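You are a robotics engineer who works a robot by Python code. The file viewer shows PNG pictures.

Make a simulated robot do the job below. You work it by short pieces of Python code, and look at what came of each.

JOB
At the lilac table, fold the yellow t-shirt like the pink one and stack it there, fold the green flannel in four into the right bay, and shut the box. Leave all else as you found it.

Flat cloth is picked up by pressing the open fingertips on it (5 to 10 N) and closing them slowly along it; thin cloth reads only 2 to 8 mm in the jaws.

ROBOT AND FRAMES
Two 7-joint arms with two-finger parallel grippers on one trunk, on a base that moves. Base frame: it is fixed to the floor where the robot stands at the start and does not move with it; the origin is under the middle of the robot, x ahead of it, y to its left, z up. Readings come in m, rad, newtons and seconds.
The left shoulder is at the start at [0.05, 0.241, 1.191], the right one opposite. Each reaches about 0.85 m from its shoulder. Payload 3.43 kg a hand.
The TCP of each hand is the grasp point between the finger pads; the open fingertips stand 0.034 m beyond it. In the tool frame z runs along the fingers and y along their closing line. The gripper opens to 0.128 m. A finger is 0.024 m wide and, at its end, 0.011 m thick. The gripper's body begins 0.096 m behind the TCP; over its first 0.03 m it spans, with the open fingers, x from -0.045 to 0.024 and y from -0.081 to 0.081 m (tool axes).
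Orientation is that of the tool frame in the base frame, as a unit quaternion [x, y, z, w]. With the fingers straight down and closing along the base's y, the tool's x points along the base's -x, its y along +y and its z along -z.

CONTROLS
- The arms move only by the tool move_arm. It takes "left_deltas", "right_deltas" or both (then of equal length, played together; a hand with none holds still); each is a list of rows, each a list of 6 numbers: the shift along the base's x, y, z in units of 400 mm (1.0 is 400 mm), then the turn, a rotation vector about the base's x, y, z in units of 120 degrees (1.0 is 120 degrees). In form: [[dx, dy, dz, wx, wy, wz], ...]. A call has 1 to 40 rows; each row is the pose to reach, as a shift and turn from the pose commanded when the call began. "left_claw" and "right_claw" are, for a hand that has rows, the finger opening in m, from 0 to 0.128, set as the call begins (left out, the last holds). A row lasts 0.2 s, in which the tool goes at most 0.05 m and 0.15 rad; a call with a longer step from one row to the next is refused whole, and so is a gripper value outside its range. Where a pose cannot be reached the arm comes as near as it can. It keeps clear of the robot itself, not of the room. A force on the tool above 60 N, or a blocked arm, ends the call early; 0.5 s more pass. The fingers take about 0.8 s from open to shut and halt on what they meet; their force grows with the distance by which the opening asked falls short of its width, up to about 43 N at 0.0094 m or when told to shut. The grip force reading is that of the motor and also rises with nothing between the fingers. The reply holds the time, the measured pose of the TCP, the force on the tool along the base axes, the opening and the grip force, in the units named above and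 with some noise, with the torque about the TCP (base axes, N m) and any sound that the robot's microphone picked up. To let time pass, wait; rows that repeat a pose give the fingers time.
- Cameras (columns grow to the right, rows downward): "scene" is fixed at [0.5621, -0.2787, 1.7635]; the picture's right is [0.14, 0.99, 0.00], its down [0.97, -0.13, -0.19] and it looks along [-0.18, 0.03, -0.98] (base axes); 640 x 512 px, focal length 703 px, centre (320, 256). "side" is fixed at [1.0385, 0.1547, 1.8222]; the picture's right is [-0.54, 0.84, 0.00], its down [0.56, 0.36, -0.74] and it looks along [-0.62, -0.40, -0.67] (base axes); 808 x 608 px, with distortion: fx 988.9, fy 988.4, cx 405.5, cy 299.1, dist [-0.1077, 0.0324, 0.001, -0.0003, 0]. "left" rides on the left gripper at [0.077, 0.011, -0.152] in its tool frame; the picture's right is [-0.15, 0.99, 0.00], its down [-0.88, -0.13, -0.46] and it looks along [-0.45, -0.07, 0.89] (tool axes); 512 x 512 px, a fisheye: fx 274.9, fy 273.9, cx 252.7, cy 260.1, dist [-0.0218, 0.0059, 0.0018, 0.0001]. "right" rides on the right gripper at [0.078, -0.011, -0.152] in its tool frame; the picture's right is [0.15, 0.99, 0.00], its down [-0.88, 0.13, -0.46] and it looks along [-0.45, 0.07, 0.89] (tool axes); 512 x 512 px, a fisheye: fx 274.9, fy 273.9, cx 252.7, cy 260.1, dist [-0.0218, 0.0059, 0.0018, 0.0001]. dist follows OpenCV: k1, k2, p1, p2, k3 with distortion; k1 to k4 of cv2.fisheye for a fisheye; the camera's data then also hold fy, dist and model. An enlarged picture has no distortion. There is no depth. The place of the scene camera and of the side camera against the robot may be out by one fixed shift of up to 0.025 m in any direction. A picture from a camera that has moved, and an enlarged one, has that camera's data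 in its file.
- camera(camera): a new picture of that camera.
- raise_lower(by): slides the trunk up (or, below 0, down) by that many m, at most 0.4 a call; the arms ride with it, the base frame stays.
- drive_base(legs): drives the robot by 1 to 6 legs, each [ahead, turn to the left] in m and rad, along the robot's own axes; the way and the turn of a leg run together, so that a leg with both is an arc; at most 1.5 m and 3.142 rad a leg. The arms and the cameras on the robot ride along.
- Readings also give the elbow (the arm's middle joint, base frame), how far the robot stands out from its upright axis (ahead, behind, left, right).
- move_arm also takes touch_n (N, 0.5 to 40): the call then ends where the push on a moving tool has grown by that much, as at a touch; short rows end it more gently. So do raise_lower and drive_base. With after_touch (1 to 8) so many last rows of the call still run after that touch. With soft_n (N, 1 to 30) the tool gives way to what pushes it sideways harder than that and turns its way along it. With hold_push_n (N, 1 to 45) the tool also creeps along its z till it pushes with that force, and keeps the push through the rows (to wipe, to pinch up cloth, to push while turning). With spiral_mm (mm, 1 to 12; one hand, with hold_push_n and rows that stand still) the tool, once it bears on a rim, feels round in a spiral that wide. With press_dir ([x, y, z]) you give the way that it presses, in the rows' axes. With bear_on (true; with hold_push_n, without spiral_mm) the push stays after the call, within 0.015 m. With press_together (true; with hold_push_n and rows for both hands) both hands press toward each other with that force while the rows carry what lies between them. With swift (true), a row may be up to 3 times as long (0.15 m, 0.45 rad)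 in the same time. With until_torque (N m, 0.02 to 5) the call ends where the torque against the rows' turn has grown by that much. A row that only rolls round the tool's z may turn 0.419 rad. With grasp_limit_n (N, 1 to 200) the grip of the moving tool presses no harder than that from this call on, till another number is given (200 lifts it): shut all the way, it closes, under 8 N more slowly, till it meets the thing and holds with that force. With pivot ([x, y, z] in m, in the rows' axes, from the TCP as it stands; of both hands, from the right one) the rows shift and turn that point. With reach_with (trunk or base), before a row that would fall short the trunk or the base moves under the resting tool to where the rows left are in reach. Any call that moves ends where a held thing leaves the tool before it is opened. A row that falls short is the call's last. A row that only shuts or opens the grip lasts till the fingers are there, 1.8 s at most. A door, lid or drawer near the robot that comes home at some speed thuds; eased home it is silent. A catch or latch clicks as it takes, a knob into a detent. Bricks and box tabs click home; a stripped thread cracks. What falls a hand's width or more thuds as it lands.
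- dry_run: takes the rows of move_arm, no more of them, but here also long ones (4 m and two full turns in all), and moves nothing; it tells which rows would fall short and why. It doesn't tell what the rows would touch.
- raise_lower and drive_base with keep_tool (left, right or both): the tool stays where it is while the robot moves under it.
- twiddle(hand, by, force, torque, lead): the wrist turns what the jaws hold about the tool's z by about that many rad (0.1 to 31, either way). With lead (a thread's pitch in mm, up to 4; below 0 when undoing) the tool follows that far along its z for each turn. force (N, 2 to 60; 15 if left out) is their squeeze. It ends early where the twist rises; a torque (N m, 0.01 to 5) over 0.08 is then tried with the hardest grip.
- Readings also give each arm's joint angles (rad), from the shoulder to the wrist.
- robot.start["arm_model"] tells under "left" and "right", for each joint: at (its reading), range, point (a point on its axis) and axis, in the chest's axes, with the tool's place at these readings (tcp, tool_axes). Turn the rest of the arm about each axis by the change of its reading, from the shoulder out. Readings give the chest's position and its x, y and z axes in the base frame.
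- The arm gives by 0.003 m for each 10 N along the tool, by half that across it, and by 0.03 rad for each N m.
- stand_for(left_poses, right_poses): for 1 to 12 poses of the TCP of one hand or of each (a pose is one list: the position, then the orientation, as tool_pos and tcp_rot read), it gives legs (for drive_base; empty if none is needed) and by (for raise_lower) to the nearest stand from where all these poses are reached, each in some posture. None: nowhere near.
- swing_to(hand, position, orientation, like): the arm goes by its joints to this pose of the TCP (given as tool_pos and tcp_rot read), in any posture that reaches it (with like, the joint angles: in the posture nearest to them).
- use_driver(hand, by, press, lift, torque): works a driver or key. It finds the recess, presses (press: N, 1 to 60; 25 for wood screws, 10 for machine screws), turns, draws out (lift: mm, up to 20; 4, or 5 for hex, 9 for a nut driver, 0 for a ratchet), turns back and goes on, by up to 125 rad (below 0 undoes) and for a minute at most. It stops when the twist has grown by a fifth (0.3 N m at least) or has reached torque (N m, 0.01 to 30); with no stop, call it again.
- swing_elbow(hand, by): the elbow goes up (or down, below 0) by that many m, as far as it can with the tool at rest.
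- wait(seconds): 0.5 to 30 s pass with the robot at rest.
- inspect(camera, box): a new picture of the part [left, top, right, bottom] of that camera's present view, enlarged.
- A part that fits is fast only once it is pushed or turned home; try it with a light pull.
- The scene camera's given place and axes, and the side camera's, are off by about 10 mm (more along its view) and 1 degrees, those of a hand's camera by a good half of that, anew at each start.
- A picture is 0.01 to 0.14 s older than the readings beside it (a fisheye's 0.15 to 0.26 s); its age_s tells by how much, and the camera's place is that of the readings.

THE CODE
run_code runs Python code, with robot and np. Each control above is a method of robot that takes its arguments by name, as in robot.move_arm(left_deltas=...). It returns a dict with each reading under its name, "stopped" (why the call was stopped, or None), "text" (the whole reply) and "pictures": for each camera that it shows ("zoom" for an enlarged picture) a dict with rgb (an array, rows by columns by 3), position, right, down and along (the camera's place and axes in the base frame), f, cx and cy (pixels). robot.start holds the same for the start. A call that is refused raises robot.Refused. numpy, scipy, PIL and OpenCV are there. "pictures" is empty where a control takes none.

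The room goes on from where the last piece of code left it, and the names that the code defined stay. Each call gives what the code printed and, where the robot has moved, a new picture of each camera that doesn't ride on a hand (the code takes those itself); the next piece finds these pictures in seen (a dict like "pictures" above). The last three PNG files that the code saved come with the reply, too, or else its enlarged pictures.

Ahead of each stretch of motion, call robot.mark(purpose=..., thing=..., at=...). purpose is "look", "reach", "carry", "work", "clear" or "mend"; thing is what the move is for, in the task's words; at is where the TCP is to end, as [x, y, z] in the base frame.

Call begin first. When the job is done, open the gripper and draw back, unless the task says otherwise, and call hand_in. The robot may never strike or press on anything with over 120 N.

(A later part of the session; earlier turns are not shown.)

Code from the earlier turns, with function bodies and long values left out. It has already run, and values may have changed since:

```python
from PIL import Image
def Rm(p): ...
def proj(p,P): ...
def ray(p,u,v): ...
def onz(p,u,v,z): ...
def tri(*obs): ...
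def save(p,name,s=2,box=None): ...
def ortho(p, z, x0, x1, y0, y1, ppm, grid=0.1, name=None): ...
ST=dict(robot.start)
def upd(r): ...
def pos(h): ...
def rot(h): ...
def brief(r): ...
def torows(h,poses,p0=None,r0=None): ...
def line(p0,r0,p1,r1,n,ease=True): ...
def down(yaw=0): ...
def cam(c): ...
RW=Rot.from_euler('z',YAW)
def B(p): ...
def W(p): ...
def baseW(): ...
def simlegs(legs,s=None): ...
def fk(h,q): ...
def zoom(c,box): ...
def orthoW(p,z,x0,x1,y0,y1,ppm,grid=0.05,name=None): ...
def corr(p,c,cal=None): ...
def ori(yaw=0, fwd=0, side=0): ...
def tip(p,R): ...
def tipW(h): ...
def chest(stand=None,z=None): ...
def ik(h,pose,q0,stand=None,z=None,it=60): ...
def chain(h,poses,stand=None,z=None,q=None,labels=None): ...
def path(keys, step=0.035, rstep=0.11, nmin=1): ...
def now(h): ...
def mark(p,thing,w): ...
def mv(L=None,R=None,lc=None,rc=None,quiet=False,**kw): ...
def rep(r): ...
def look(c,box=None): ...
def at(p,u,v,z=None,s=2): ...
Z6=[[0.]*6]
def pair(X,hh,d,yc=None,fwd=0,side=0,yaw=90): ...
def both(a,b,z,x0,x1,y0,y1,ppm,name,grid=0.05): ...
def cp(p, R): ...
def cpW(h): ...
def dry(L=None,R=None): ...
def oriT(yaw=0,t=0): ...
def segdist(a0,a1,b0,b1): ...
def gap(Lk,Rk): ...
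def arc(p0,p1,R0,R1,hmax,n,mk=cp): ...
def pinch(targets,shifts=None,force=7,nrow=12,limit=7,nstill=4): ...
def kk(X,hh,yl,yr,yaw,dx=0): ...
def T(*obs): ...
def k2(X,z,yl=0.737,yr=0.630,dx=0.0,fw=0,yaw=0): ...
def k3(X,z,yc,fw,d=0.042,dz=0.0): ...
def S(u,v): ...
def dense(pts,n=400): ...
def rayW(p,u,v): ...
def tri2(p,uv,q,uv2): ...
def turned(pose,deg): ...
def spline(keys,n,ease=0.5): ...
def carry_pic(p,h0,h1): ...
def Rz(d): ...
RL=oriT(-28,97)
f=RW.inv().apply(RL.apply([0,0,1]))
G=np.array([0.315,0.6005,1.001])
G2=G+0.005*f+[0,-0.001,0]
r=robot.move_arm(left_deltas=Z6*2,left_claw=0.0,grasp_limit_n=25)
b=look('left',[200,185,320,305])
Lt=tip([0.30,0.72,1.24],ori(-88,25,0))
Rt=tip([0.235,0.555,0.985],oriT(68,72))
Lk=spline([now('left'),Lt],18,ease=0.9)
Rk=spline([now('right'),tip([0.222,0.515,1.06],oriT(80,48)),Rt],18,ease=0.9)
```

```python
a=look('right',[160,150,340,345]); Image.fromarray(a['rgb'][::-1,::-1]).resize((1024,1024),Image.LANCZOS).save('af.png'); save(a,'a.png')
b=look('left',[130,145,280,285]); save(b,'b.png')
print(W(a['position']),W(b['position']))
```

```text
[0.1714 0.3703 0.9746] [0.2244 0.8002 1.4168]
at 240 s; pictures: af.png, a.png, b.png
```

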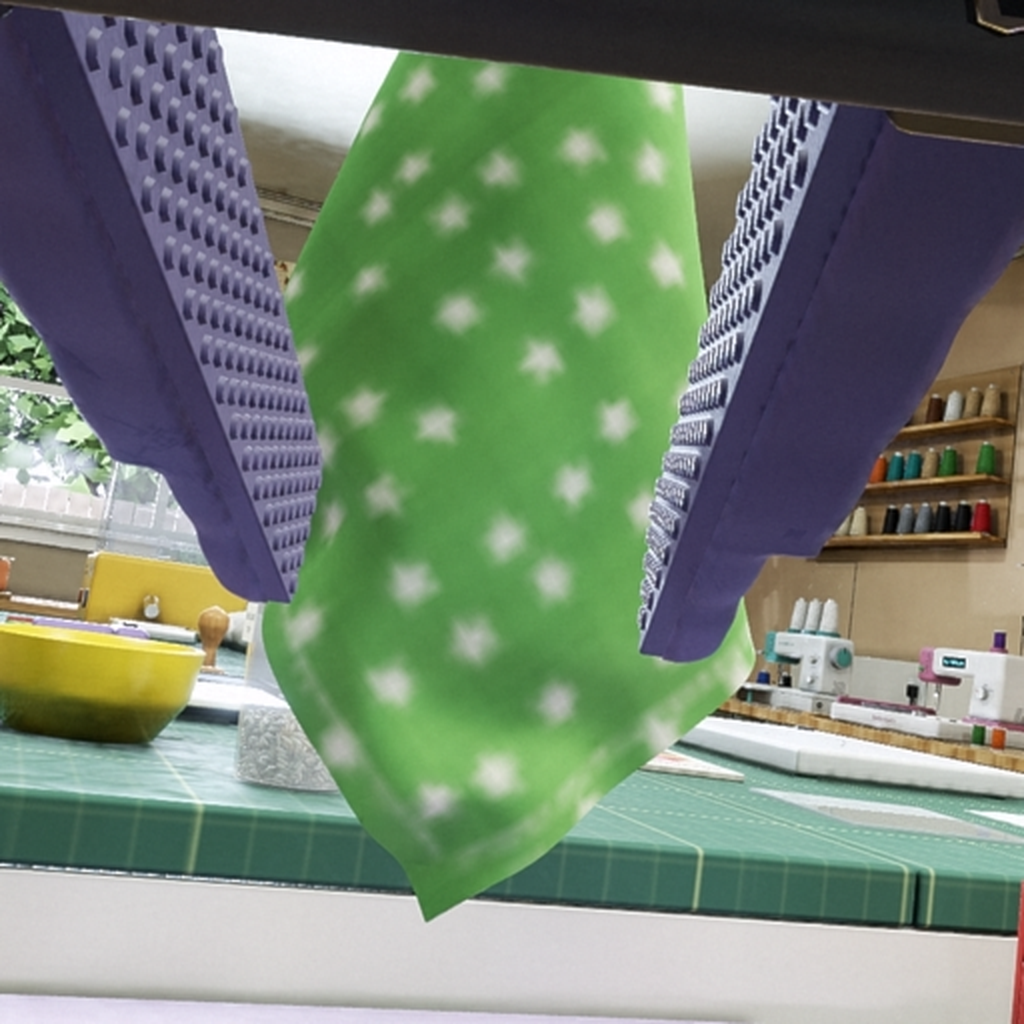

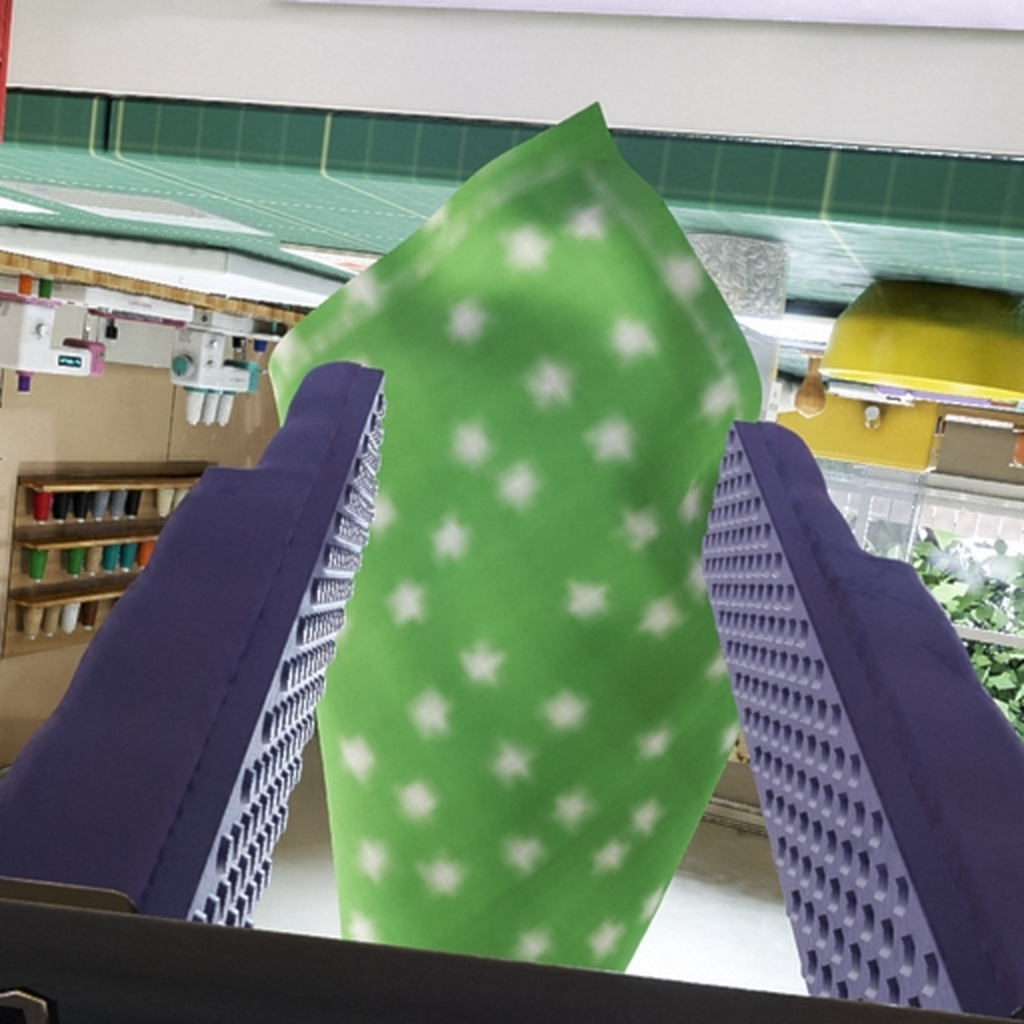

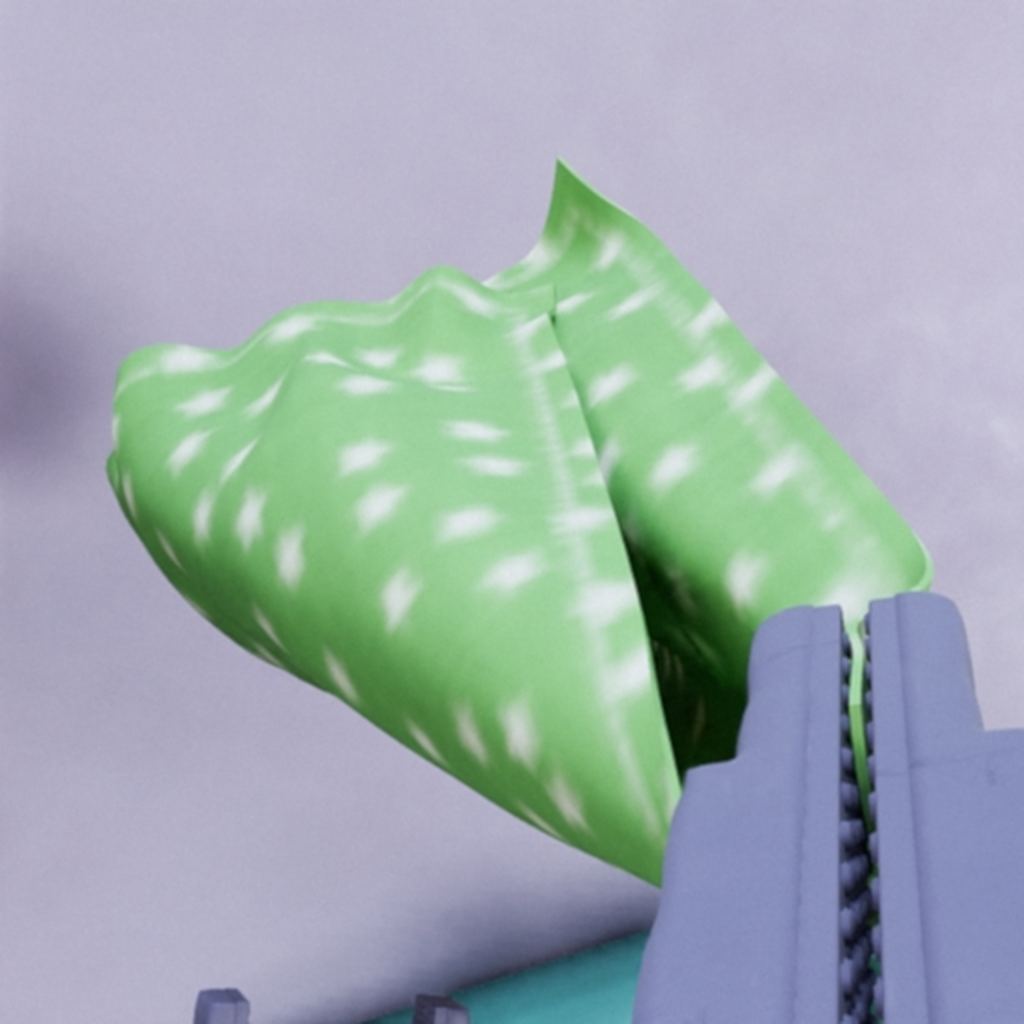

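```python
g=tipW('left')
def onray(p,u,v,L,c=g):
    zs=np.linspace(0.85,1.2,701); P=np.array([at(p,u,v,z) for z in zs]); d=np.linalg.norm(P-c,axis=1); k=np.argmin(abs(d-L)); return P[k].round(3)
for L in (0.24,0.26):
    print(L,'A',onray(b,553,290,L),'A-edge',onray(b,440,268,L),onray(b,320,303,L+0.005),onray(b,160,345,L+0.015),'C',onray(b,560,158,L),onray(b,530,255,L),onray(b,485,283,L+0.005))
print('B',T((a,597,102),(b,108,460)))
for z in (0.87,0.88,0.89,0.9): print(at(a,597,102,z))
hb=b; hl=now('left')
```

```text
0.24 A [0.328 0.74  1.002] A-edge [0.302 0.749 1.002] [0.274 0.745 0.998] [0.237 0.741 0.994] C [0.334 0.769 1.008] [0.324 0.749 1.003] [0.313 0.743 0.996]
0.26 A [0.333 0.737 0.983] A-edge [0.306 0.746 0.982] [0.276 0.742 0.977] [0.237 0.738 0.973] C [0.34  0.768 0.988] [0.329 0.746 0.983] [0.318 0.74  0.976]
B (array([0.2474, 0.6894, 0.9017]), [0.032, 0.032])
[0.3273 0.8234 0.87  ]
[0.3124 0.78   0.88  ]
[0.2975 0.7367 0.89  ]
[0.2826 0.6934 0.9   ]
at 240 s; pictures: none, as the robot has not moved
```

```python
Lt=tip([0.28,0.72,1.24],oriT(72,-30))
Lm=tip([0.29,0.72,1.24],ori(-8,16,-14))
print(RW.inv().apply(Lt[1].apply([0,0,1])).round(2), RW.inv().apply(Lt[1].apply([1,0,0])).round(2))
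Lk=spline([now('left'),Lm,Lt],30,ease=0.7)
chain('left',Lk[9::10])
if dry(Lk,None):
    mark('work','green flannel',[0.28,0.72,1.24])
    mv(Lk,None)
    a=look('right',[160,150,340,345]); save(a,'a.png')
    b=look('left'); save(b,'b.png')
```

```text
[-0.15 -0.48 -0.87] [-0.27 -0.82  0.5 ]
l 0 [ 2.21  0.47 -1.61  1.19  2.   -1.69 -0.31] err 0.000 elbow [-0.04  0.85  1.36]
l 1 [ 2.17  0.26 -1.71  0.67  2.23 -1.95  0.71] err 0.000 elbow [0.01 0.8  1.36]
l 2 [ 2.06  0.03 -1.7   0.07  2.31 -1.99  1.27] err 0.142 elbow [0.05 0.74 1.33]
dry: left hand would fall short: row 23, 24, 25, 26, 27, 28, 29, 30 (row 23: joint 5, 6 at its end (1 is at the shoulder); short by 0.001 m and 0.087 rad; no clear posture reaches the last pose from here; it does with the base 0.1 m ahead and 0.0 to the left; it does with the tool turned by [-0.401, 0.209, 0.262] rad about the base axes; with reach_with the robot looks for a place from which the rows are in reach)
at 240 s; pictures: scene, side
```

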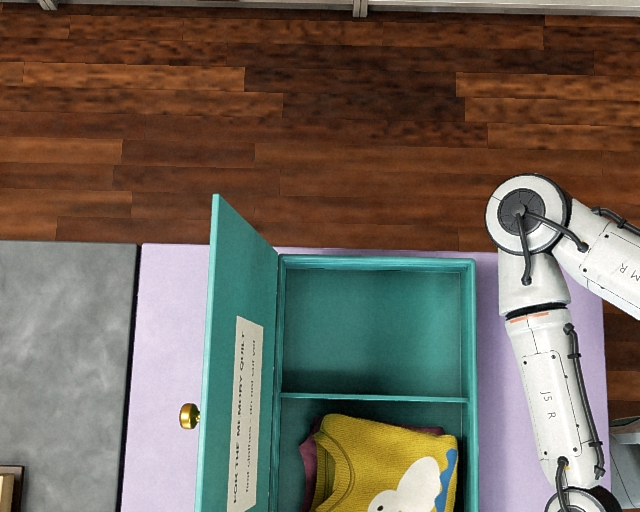

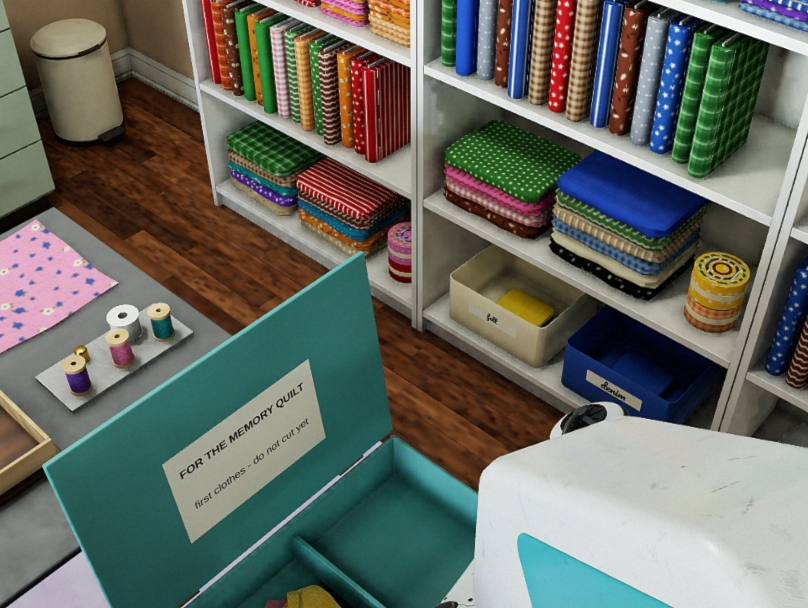

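```python
Lt=tip([0.25,0.71,1.23],ori(72,14,-28))
Lm=tip([0.275,0.715,1.235],ori(-8,20,-14))
Lk=spline([now('left'),Lm,Lt],30,ease=0.7)
chain('left',Lk[9::10]+[tip([0.3,0.78,0.93],ori(90,10,-45)),tip([0.14,0.78,0.83],ori(90,25,-45)),tip([0.14,0.78,1.08],ori(90,5,-45))])
if dry(Lk,None):
    mark('work','green flannel',[0.25,0.71,1.23])
    mv(Lk,None)
    a=look('right',[160,150,340,345]); save(a,'a.png')
    b=look('left'); save(b,'b.png')
```

```text
l 0 [ 2.21  0.53 -1.58  1.3   1.98 -1.65 -0.26] err 0.000 elbow [-0.05  0.86  1.35]
l 1 [ 2.16  0.61 -1.56  1.26  2.15 -1.66  0.97] err 0.000 elbow [-0.06  0.88  1.34]
l 2 [ 2.08  0.69 -1.48  1.29  2.22 -1.65  1.76] err 0.000 elbow [-0.07  0.9   1.31]
l 3 [ 1.31  0.68 -1.29  0.92  2.14 -1.48  1.45] err 0.000 elbow [-0.04  0.91  1.13]
l 4 [ 0.64  1.31 -1.09  1.74  2.24 -0.84  1.28] err 0.000 elbow [-0.25  0.95  1.12]
l 5 [ 1.36  1.13 -1.03  1.56  2.26 -1.71  1.84] err 0.000 elbow [-0.17  0.96  1.17]
dry: every row is in reach
t 246.4 stopped None base [-0.171  0.407 20.817] chest z 1.1905
   left tip [0.25   0.7097 1.2294] F [1.1 1.4 0.8] w 0.002 g 26.6 q [ 2.2   0.69 -1.68  1.29  2.35 -1.58  1.7 ]
   right tip [0.2343 0.5544 0.9845] F [-0. -1. -2.] w 0.0499 g 0.1 q [ 0.77  0.98 -1.29  2.46  0.04 -0.68  1.02]
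   * left joints allow a turn about the tool's z of [4.887, -1.571]
at 248 s; pictures: scene, side, a.png, b.png
```

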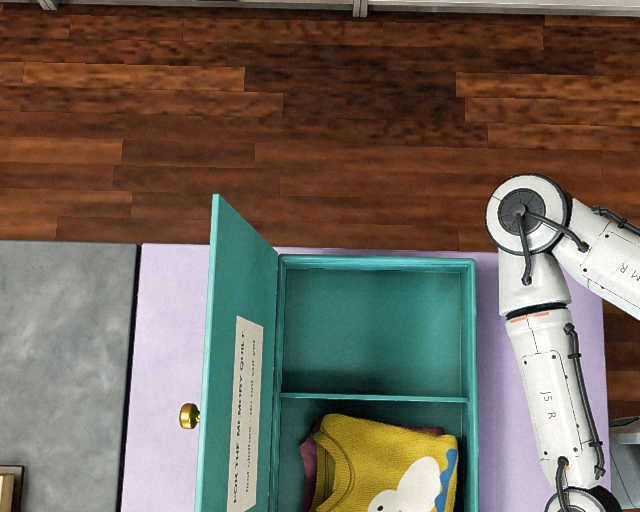

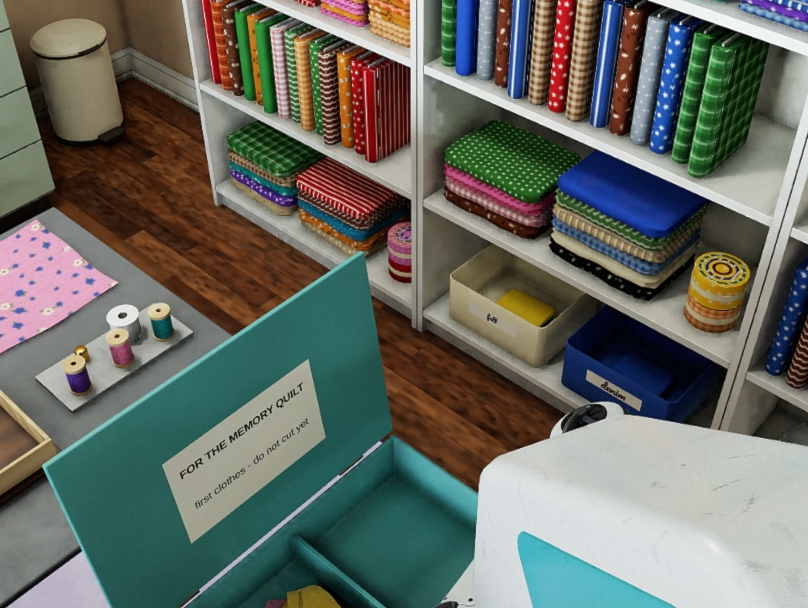

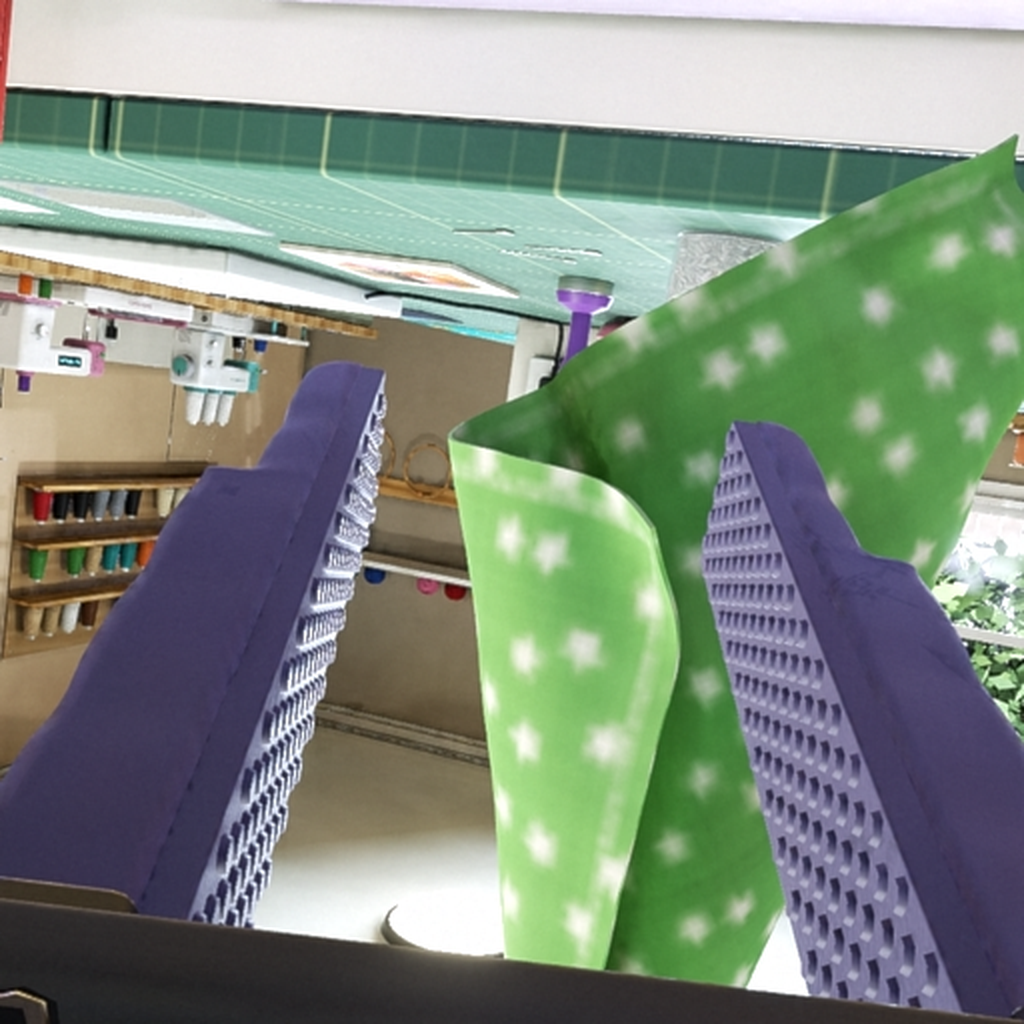

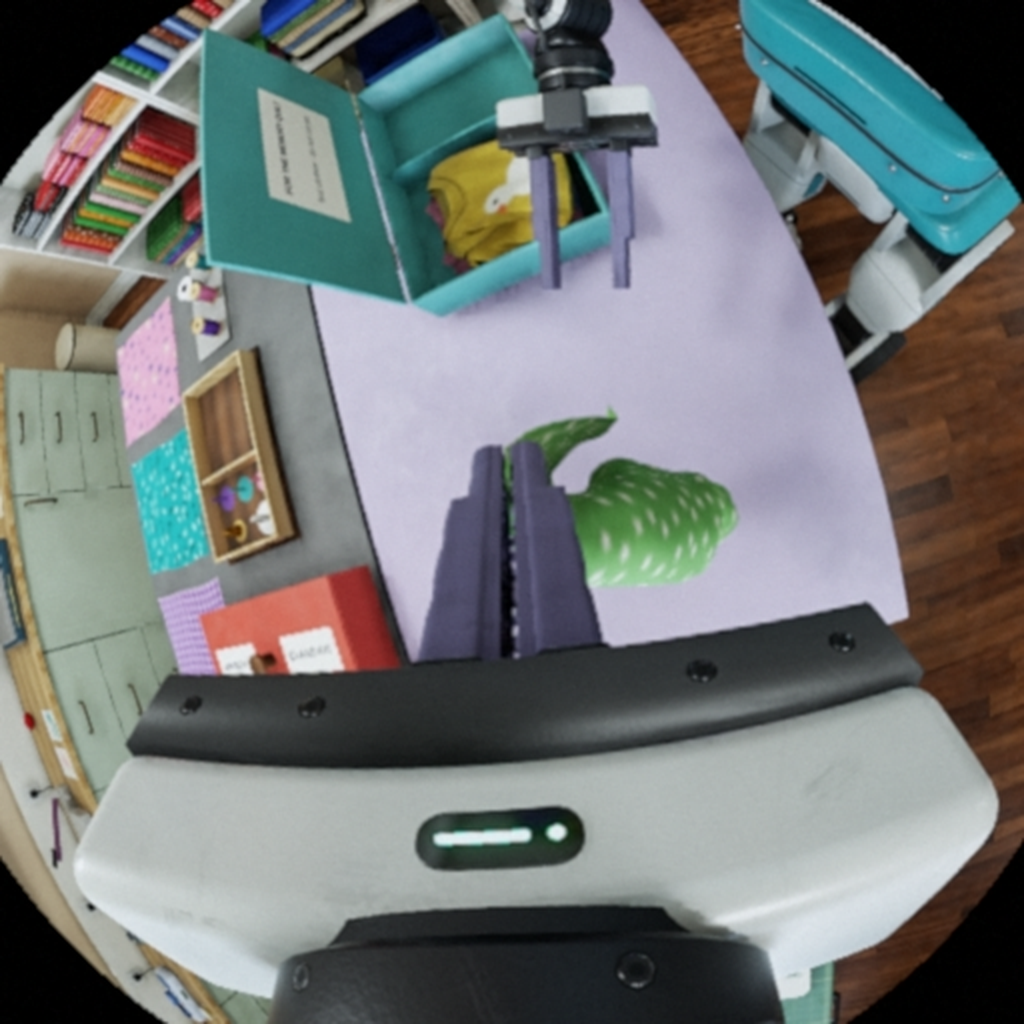

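```python
a=look('right',[225,195,325,305]); save(a,'a.png')
b=look('left',[240,185,340,285]); save(b,'b.png')
save(look('right'),'r.png')
```

```text
at 250 s; pictures: a.png, b.png, r.png
```

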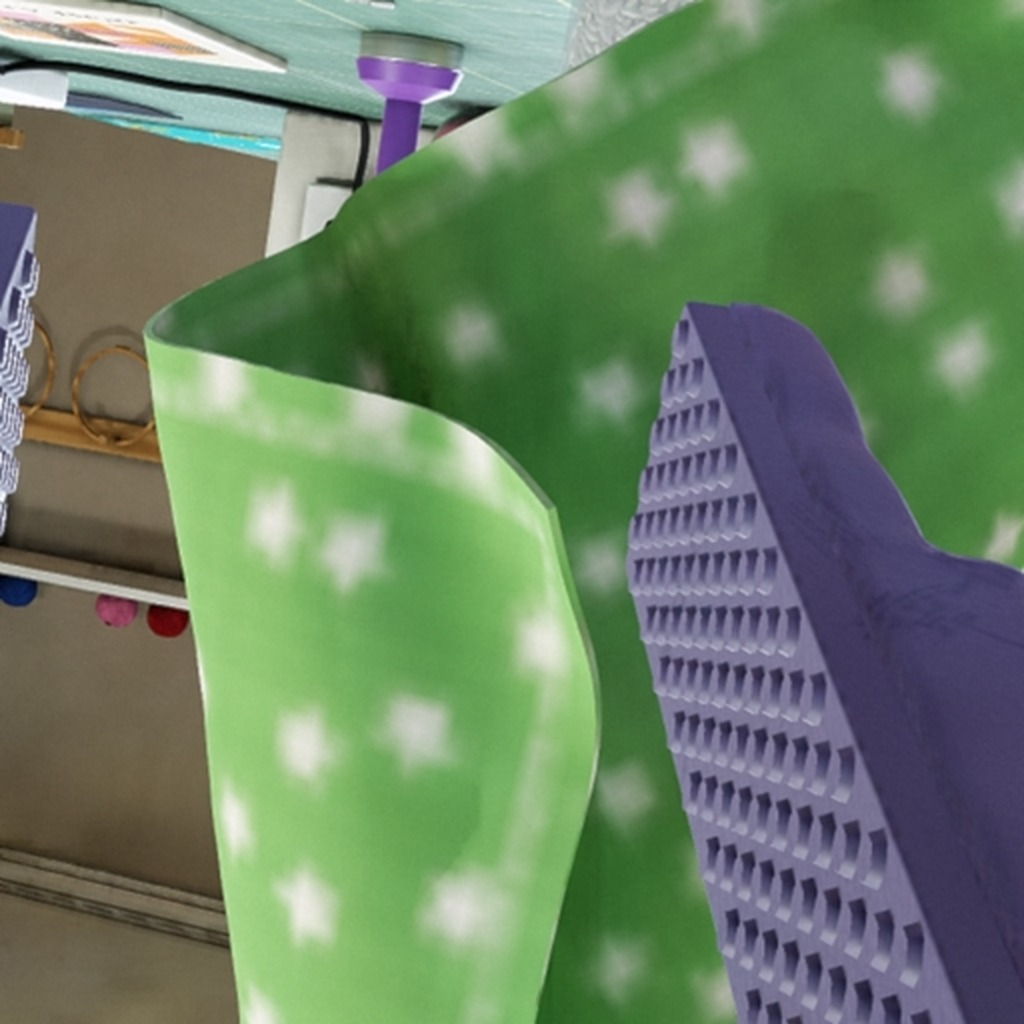

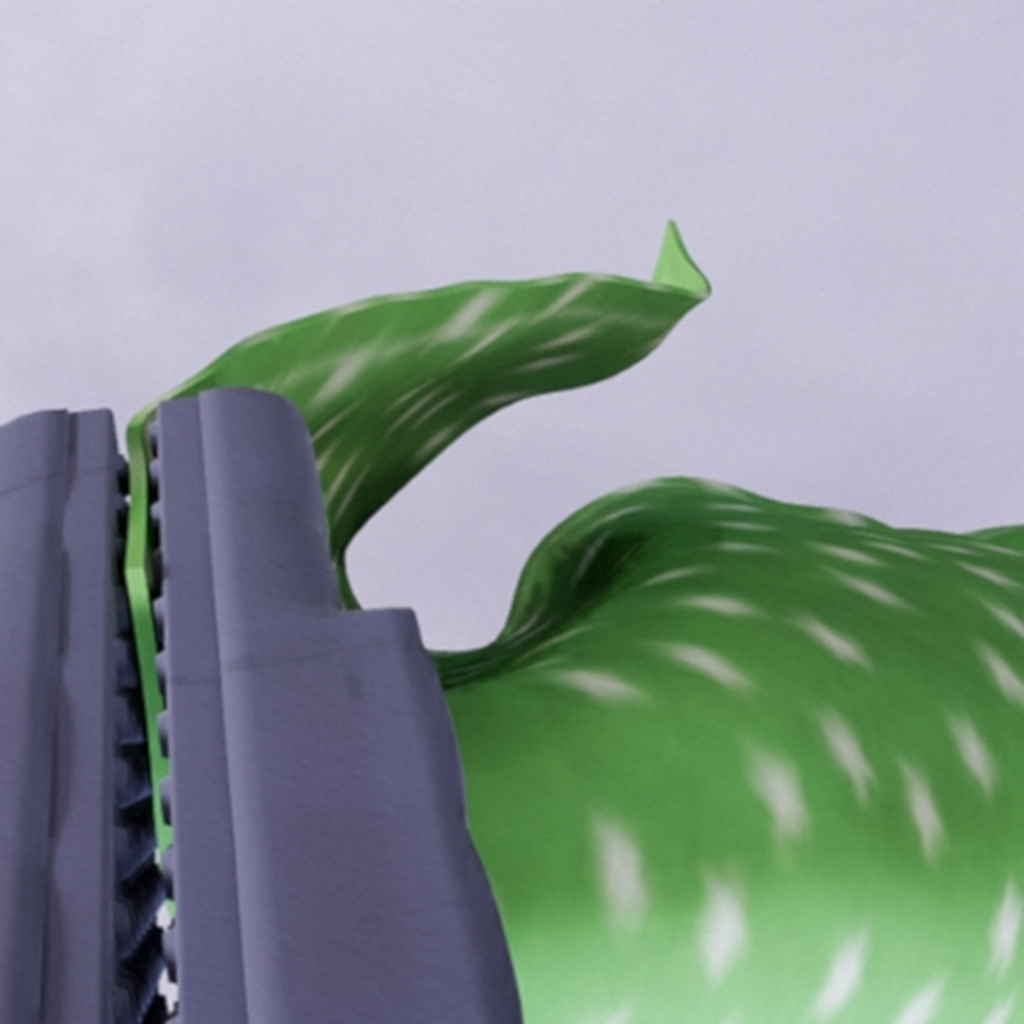

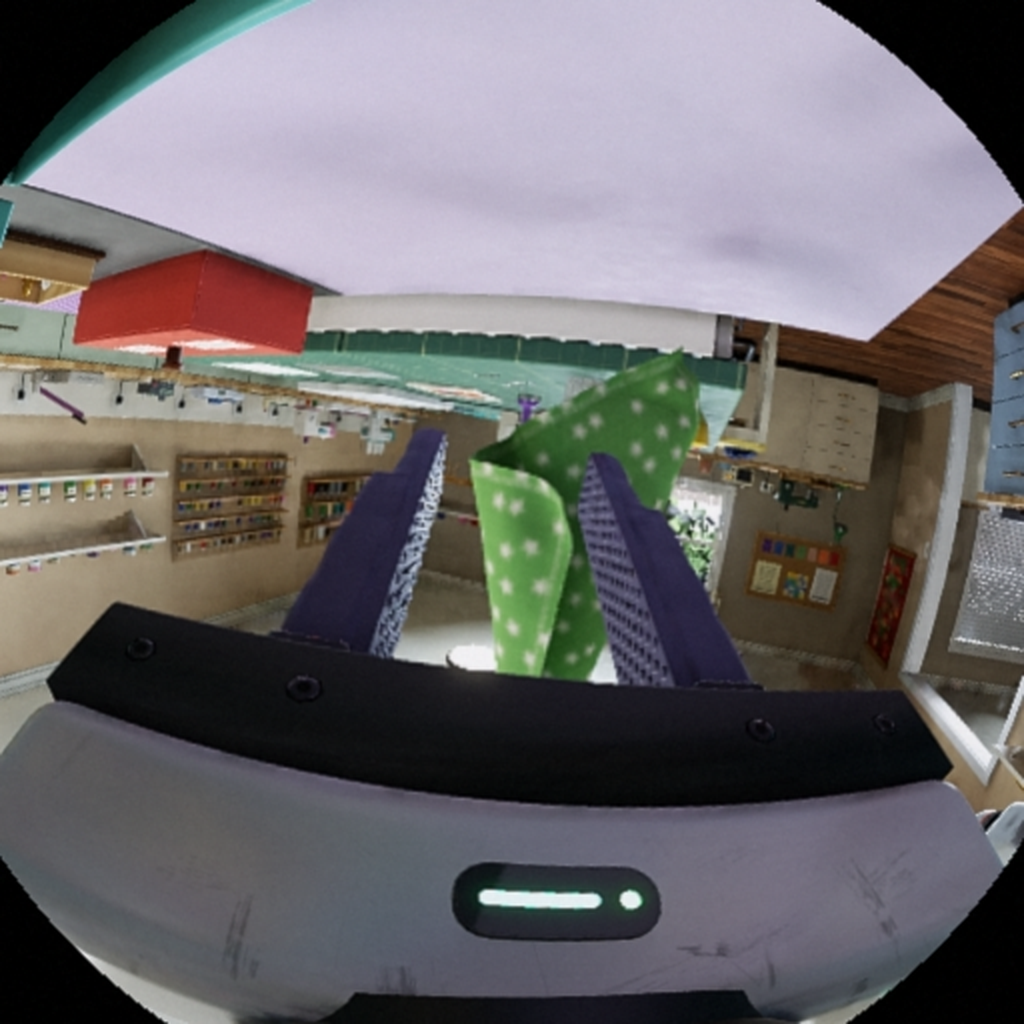

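```python
print('C',T((a,553,510),(b,671,221)))
print('bulge',T((a,600,700),(b,710,292)))
eB=dense([(710,292),(640,280),(580,273),(500,280),(380,296),(300,318)])
for uv in [(590,800),(570,890),(548,990)]:
    res=[tri2(a,uv,b,tuple(w)) for w in eB]; k=int(np.argmin([r[1] for r in res])); print('DC',uv,res[k][0].round(4),round(res[k][1],4))
eC=dense([(700,305),(655,350),(600,380),(510,403),(440,455),(350,540),(340,570)])
for uv in [(480,435),(420,405),(330,382),(230,357),(150,335)]:
    res=[tri2(a,uv,b,tuple(w)) for w in eC]; k=int(np.argmin([r[1] for r in res])); print('CB',uv,res[k][0].round(4),round(res[k][1],4))
print(tipW('left'),tipW('right'))
```

```text
C (array([0.2425, 0.6639, 1.001 ]), [0.0001, 0.0001])
bulge (array([0.2361, 0.6796, 1.0257]), [0.0, 0.0])
DC (590, 800) [0.2356 0.6805 1.0392] 0.0
DC (570, 890) [0.2364 0.6806 1.0516] 0.0
DC (548, 990) [0.2372 0.6807 1.0656] 0.0
CB (480, 435) [0.2583 0.6827 0.9945] 0.0001
CB (420, 405) [0.267  0.6826 0.9918] 0.0
CB (330, 382) [0.28   0.6824 0.9906] 0.0001
CB (230, 357) [0.2971 0.6884 0.9896] 0.0001
CB (150, 335) [0.3136 0.6977 0.9887] 0.0
[0.25   0.7097 1.2294] [0.2343 0.5544 0.9845]
at 250 s; pictures: none, as the robot has not moved
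```

```python
RR=oriT(38,98); f=RW.inv().apply(RR.apply([0,0,1])); print(f.round(2))
G=np.array([0.2625,0.6857,1.008])
pre=tip(G-0.06*f,RR)
Rk=spline([now('right'),tip([0.21,0.61,0.993],oriT(48,89)),pre],10)
full=Rk+line(*pre,*tip(G,RR),4)
chain('right',full[3::5])
if dry(None,full):
    mark('reach','green flannel',G)
    mv(None,Rk,rc=0.038)
    a=look('right',[200,185,320,305]); save(a,'a.png')
    b=look('left',[240,185,340,285]); save(b,'b.png')
    print(2*proj(a,B([0.2425,0.6639,1.001])),2*proj(b,B([0.2425,0.6639,1.001])))
```

```text
[0.78 0.61 0.14]
r 0 [ 0.44  0.66 -1.27  2.42 -0.54 -0.95  1.11] err 0.000 elbow [0.13 0.08 0.96]
r 1 [ 0.25  0.22 -1.3   2.04 -1.21 -1.05  1.28] err 0.000 elbow [0.05 0.18 0.89]
r 2 [ 0.37  0.11 -1.23  1.85 -1.16 -1.    1.32] err 0.000 elbow [0.08 0.23 0.9 ]
dry: every row is in reach
t 252.5 stopped None base [-0.171  0.407 20.817] chest z 1.1904
   left tip [0.2504 0.7103 1.2295] F [1.1 0.8 2.1] w 0.002 g 25.5 q [ 2.19  0.69 -1.68  1.29  2.35 -1.58  1.69]
   right tip [0.2157 0.6492 0.9996] F [-1.2 -1.9 -4.6] w 0.0374 g 0.0 q [ 0.3   0.19 -1.34  1.99 -1.25 -1.11  1.32]
   * right joints allow a turn about the tool's z of [0.524, -5.061]
[[437.3457 302.7896]] [[670.6738 220.7414]]
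at 253 s; pictures: scene, side, a.png, b.png
```

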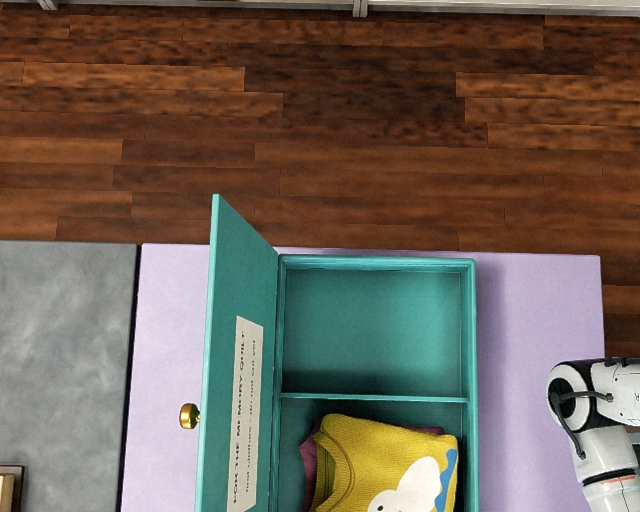

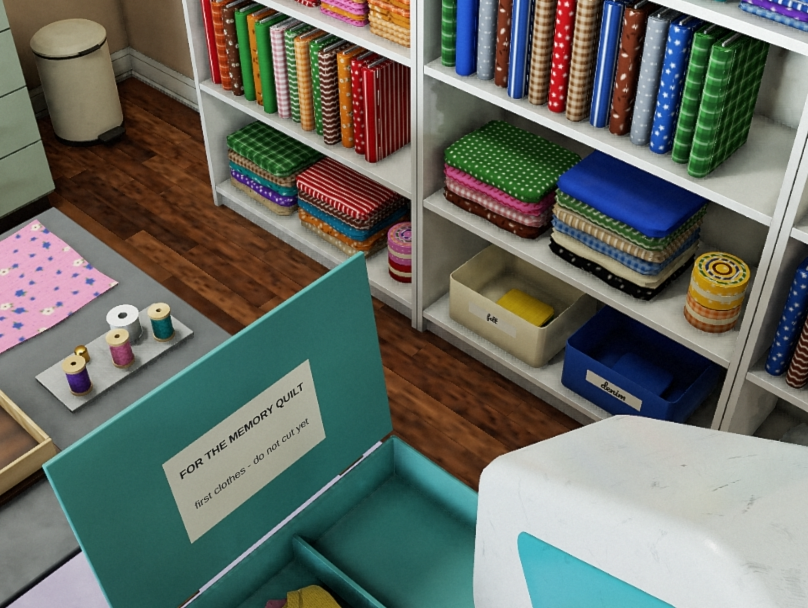

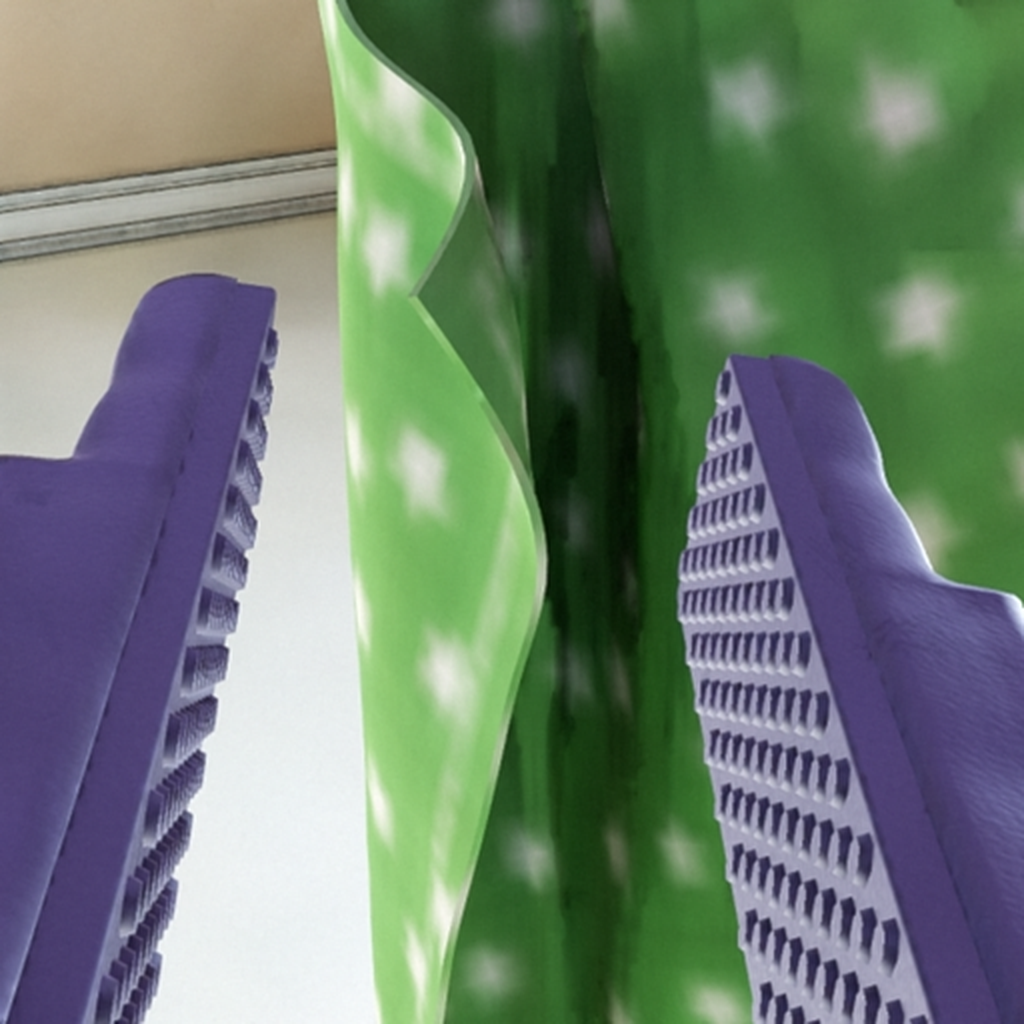

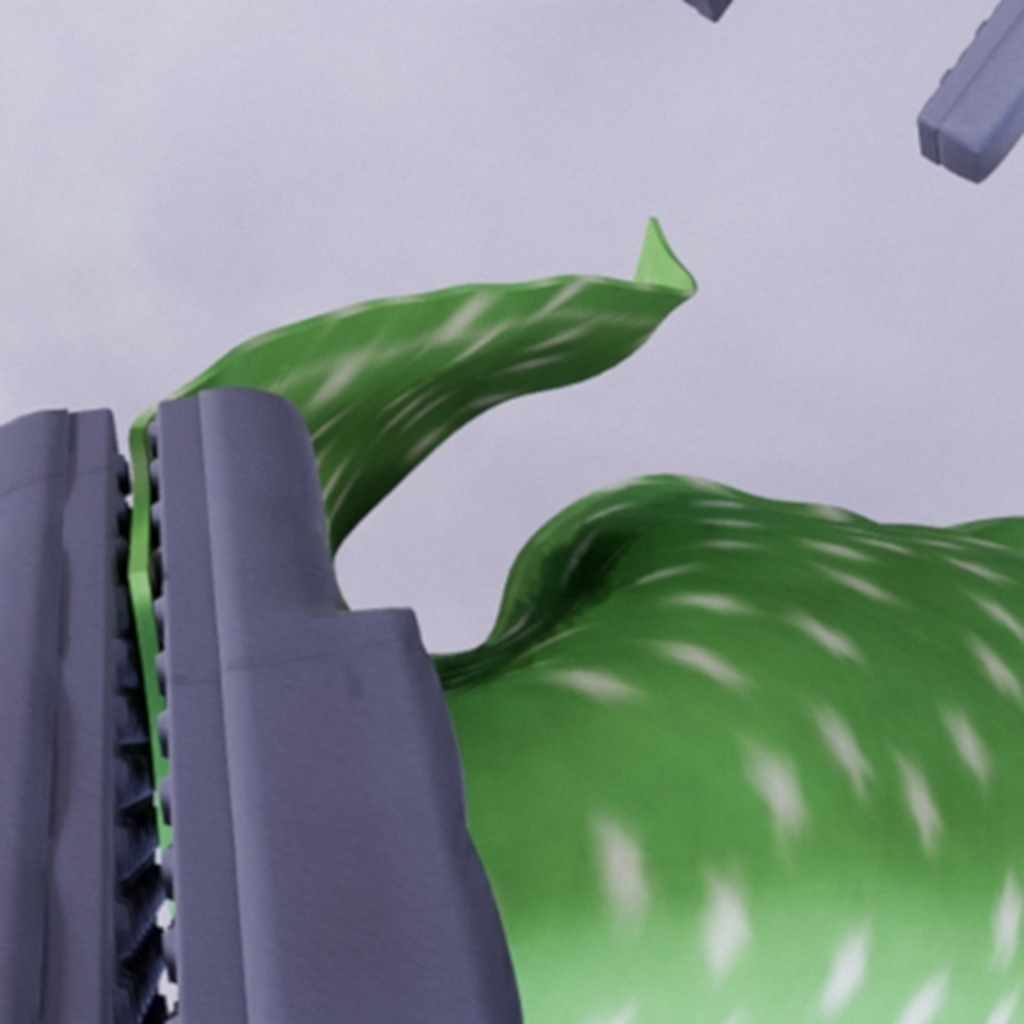

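```python
G2=G+[0.004,-0.0005,0]
mv(None,line(*now('right'),*tip(G2,RR),5),quiet=True)
r=robot.move_arm(right_deltas=Z6*2,right_claw=0.0,grasp_limit_n=25); upd(r); rep(r)
a=look('right',[200,185,320,305]); save(a,'a.png')
b=look('left',[240,185,340,285]); save(b,'b.png')
print(W(ST['right_elbow']))
```

```text
t 256.6 stopped None base [-0.171  0.407 20.817] chest z 1.1897
   left tip [0.2504 0.7104 1.2294] F [1.2 0.9 2.1] w 0.002 g 25.4 q [ 2.2   0.69 -1.68  1.28  2.35 -1.58  1.69]
   right tip [0.2671 0.6849 1.0084] F [-2.6 -1.3 -3.8] w 0.002 g 26.2 q [ 0.42  0.13 -1.26  1.85 -1.13 -1.04  1.34]
   * left_mean force [0.69, -1.31, 2.02]
   * right_mean force [-0.98, 3.18, -3.86]
   * right joints allow a turn about the tool's z of [1.396, -5.411]
[0.0916 0.2289 0.909 ]
at 257 s; pictures: scene, side, a.png, b.png
```

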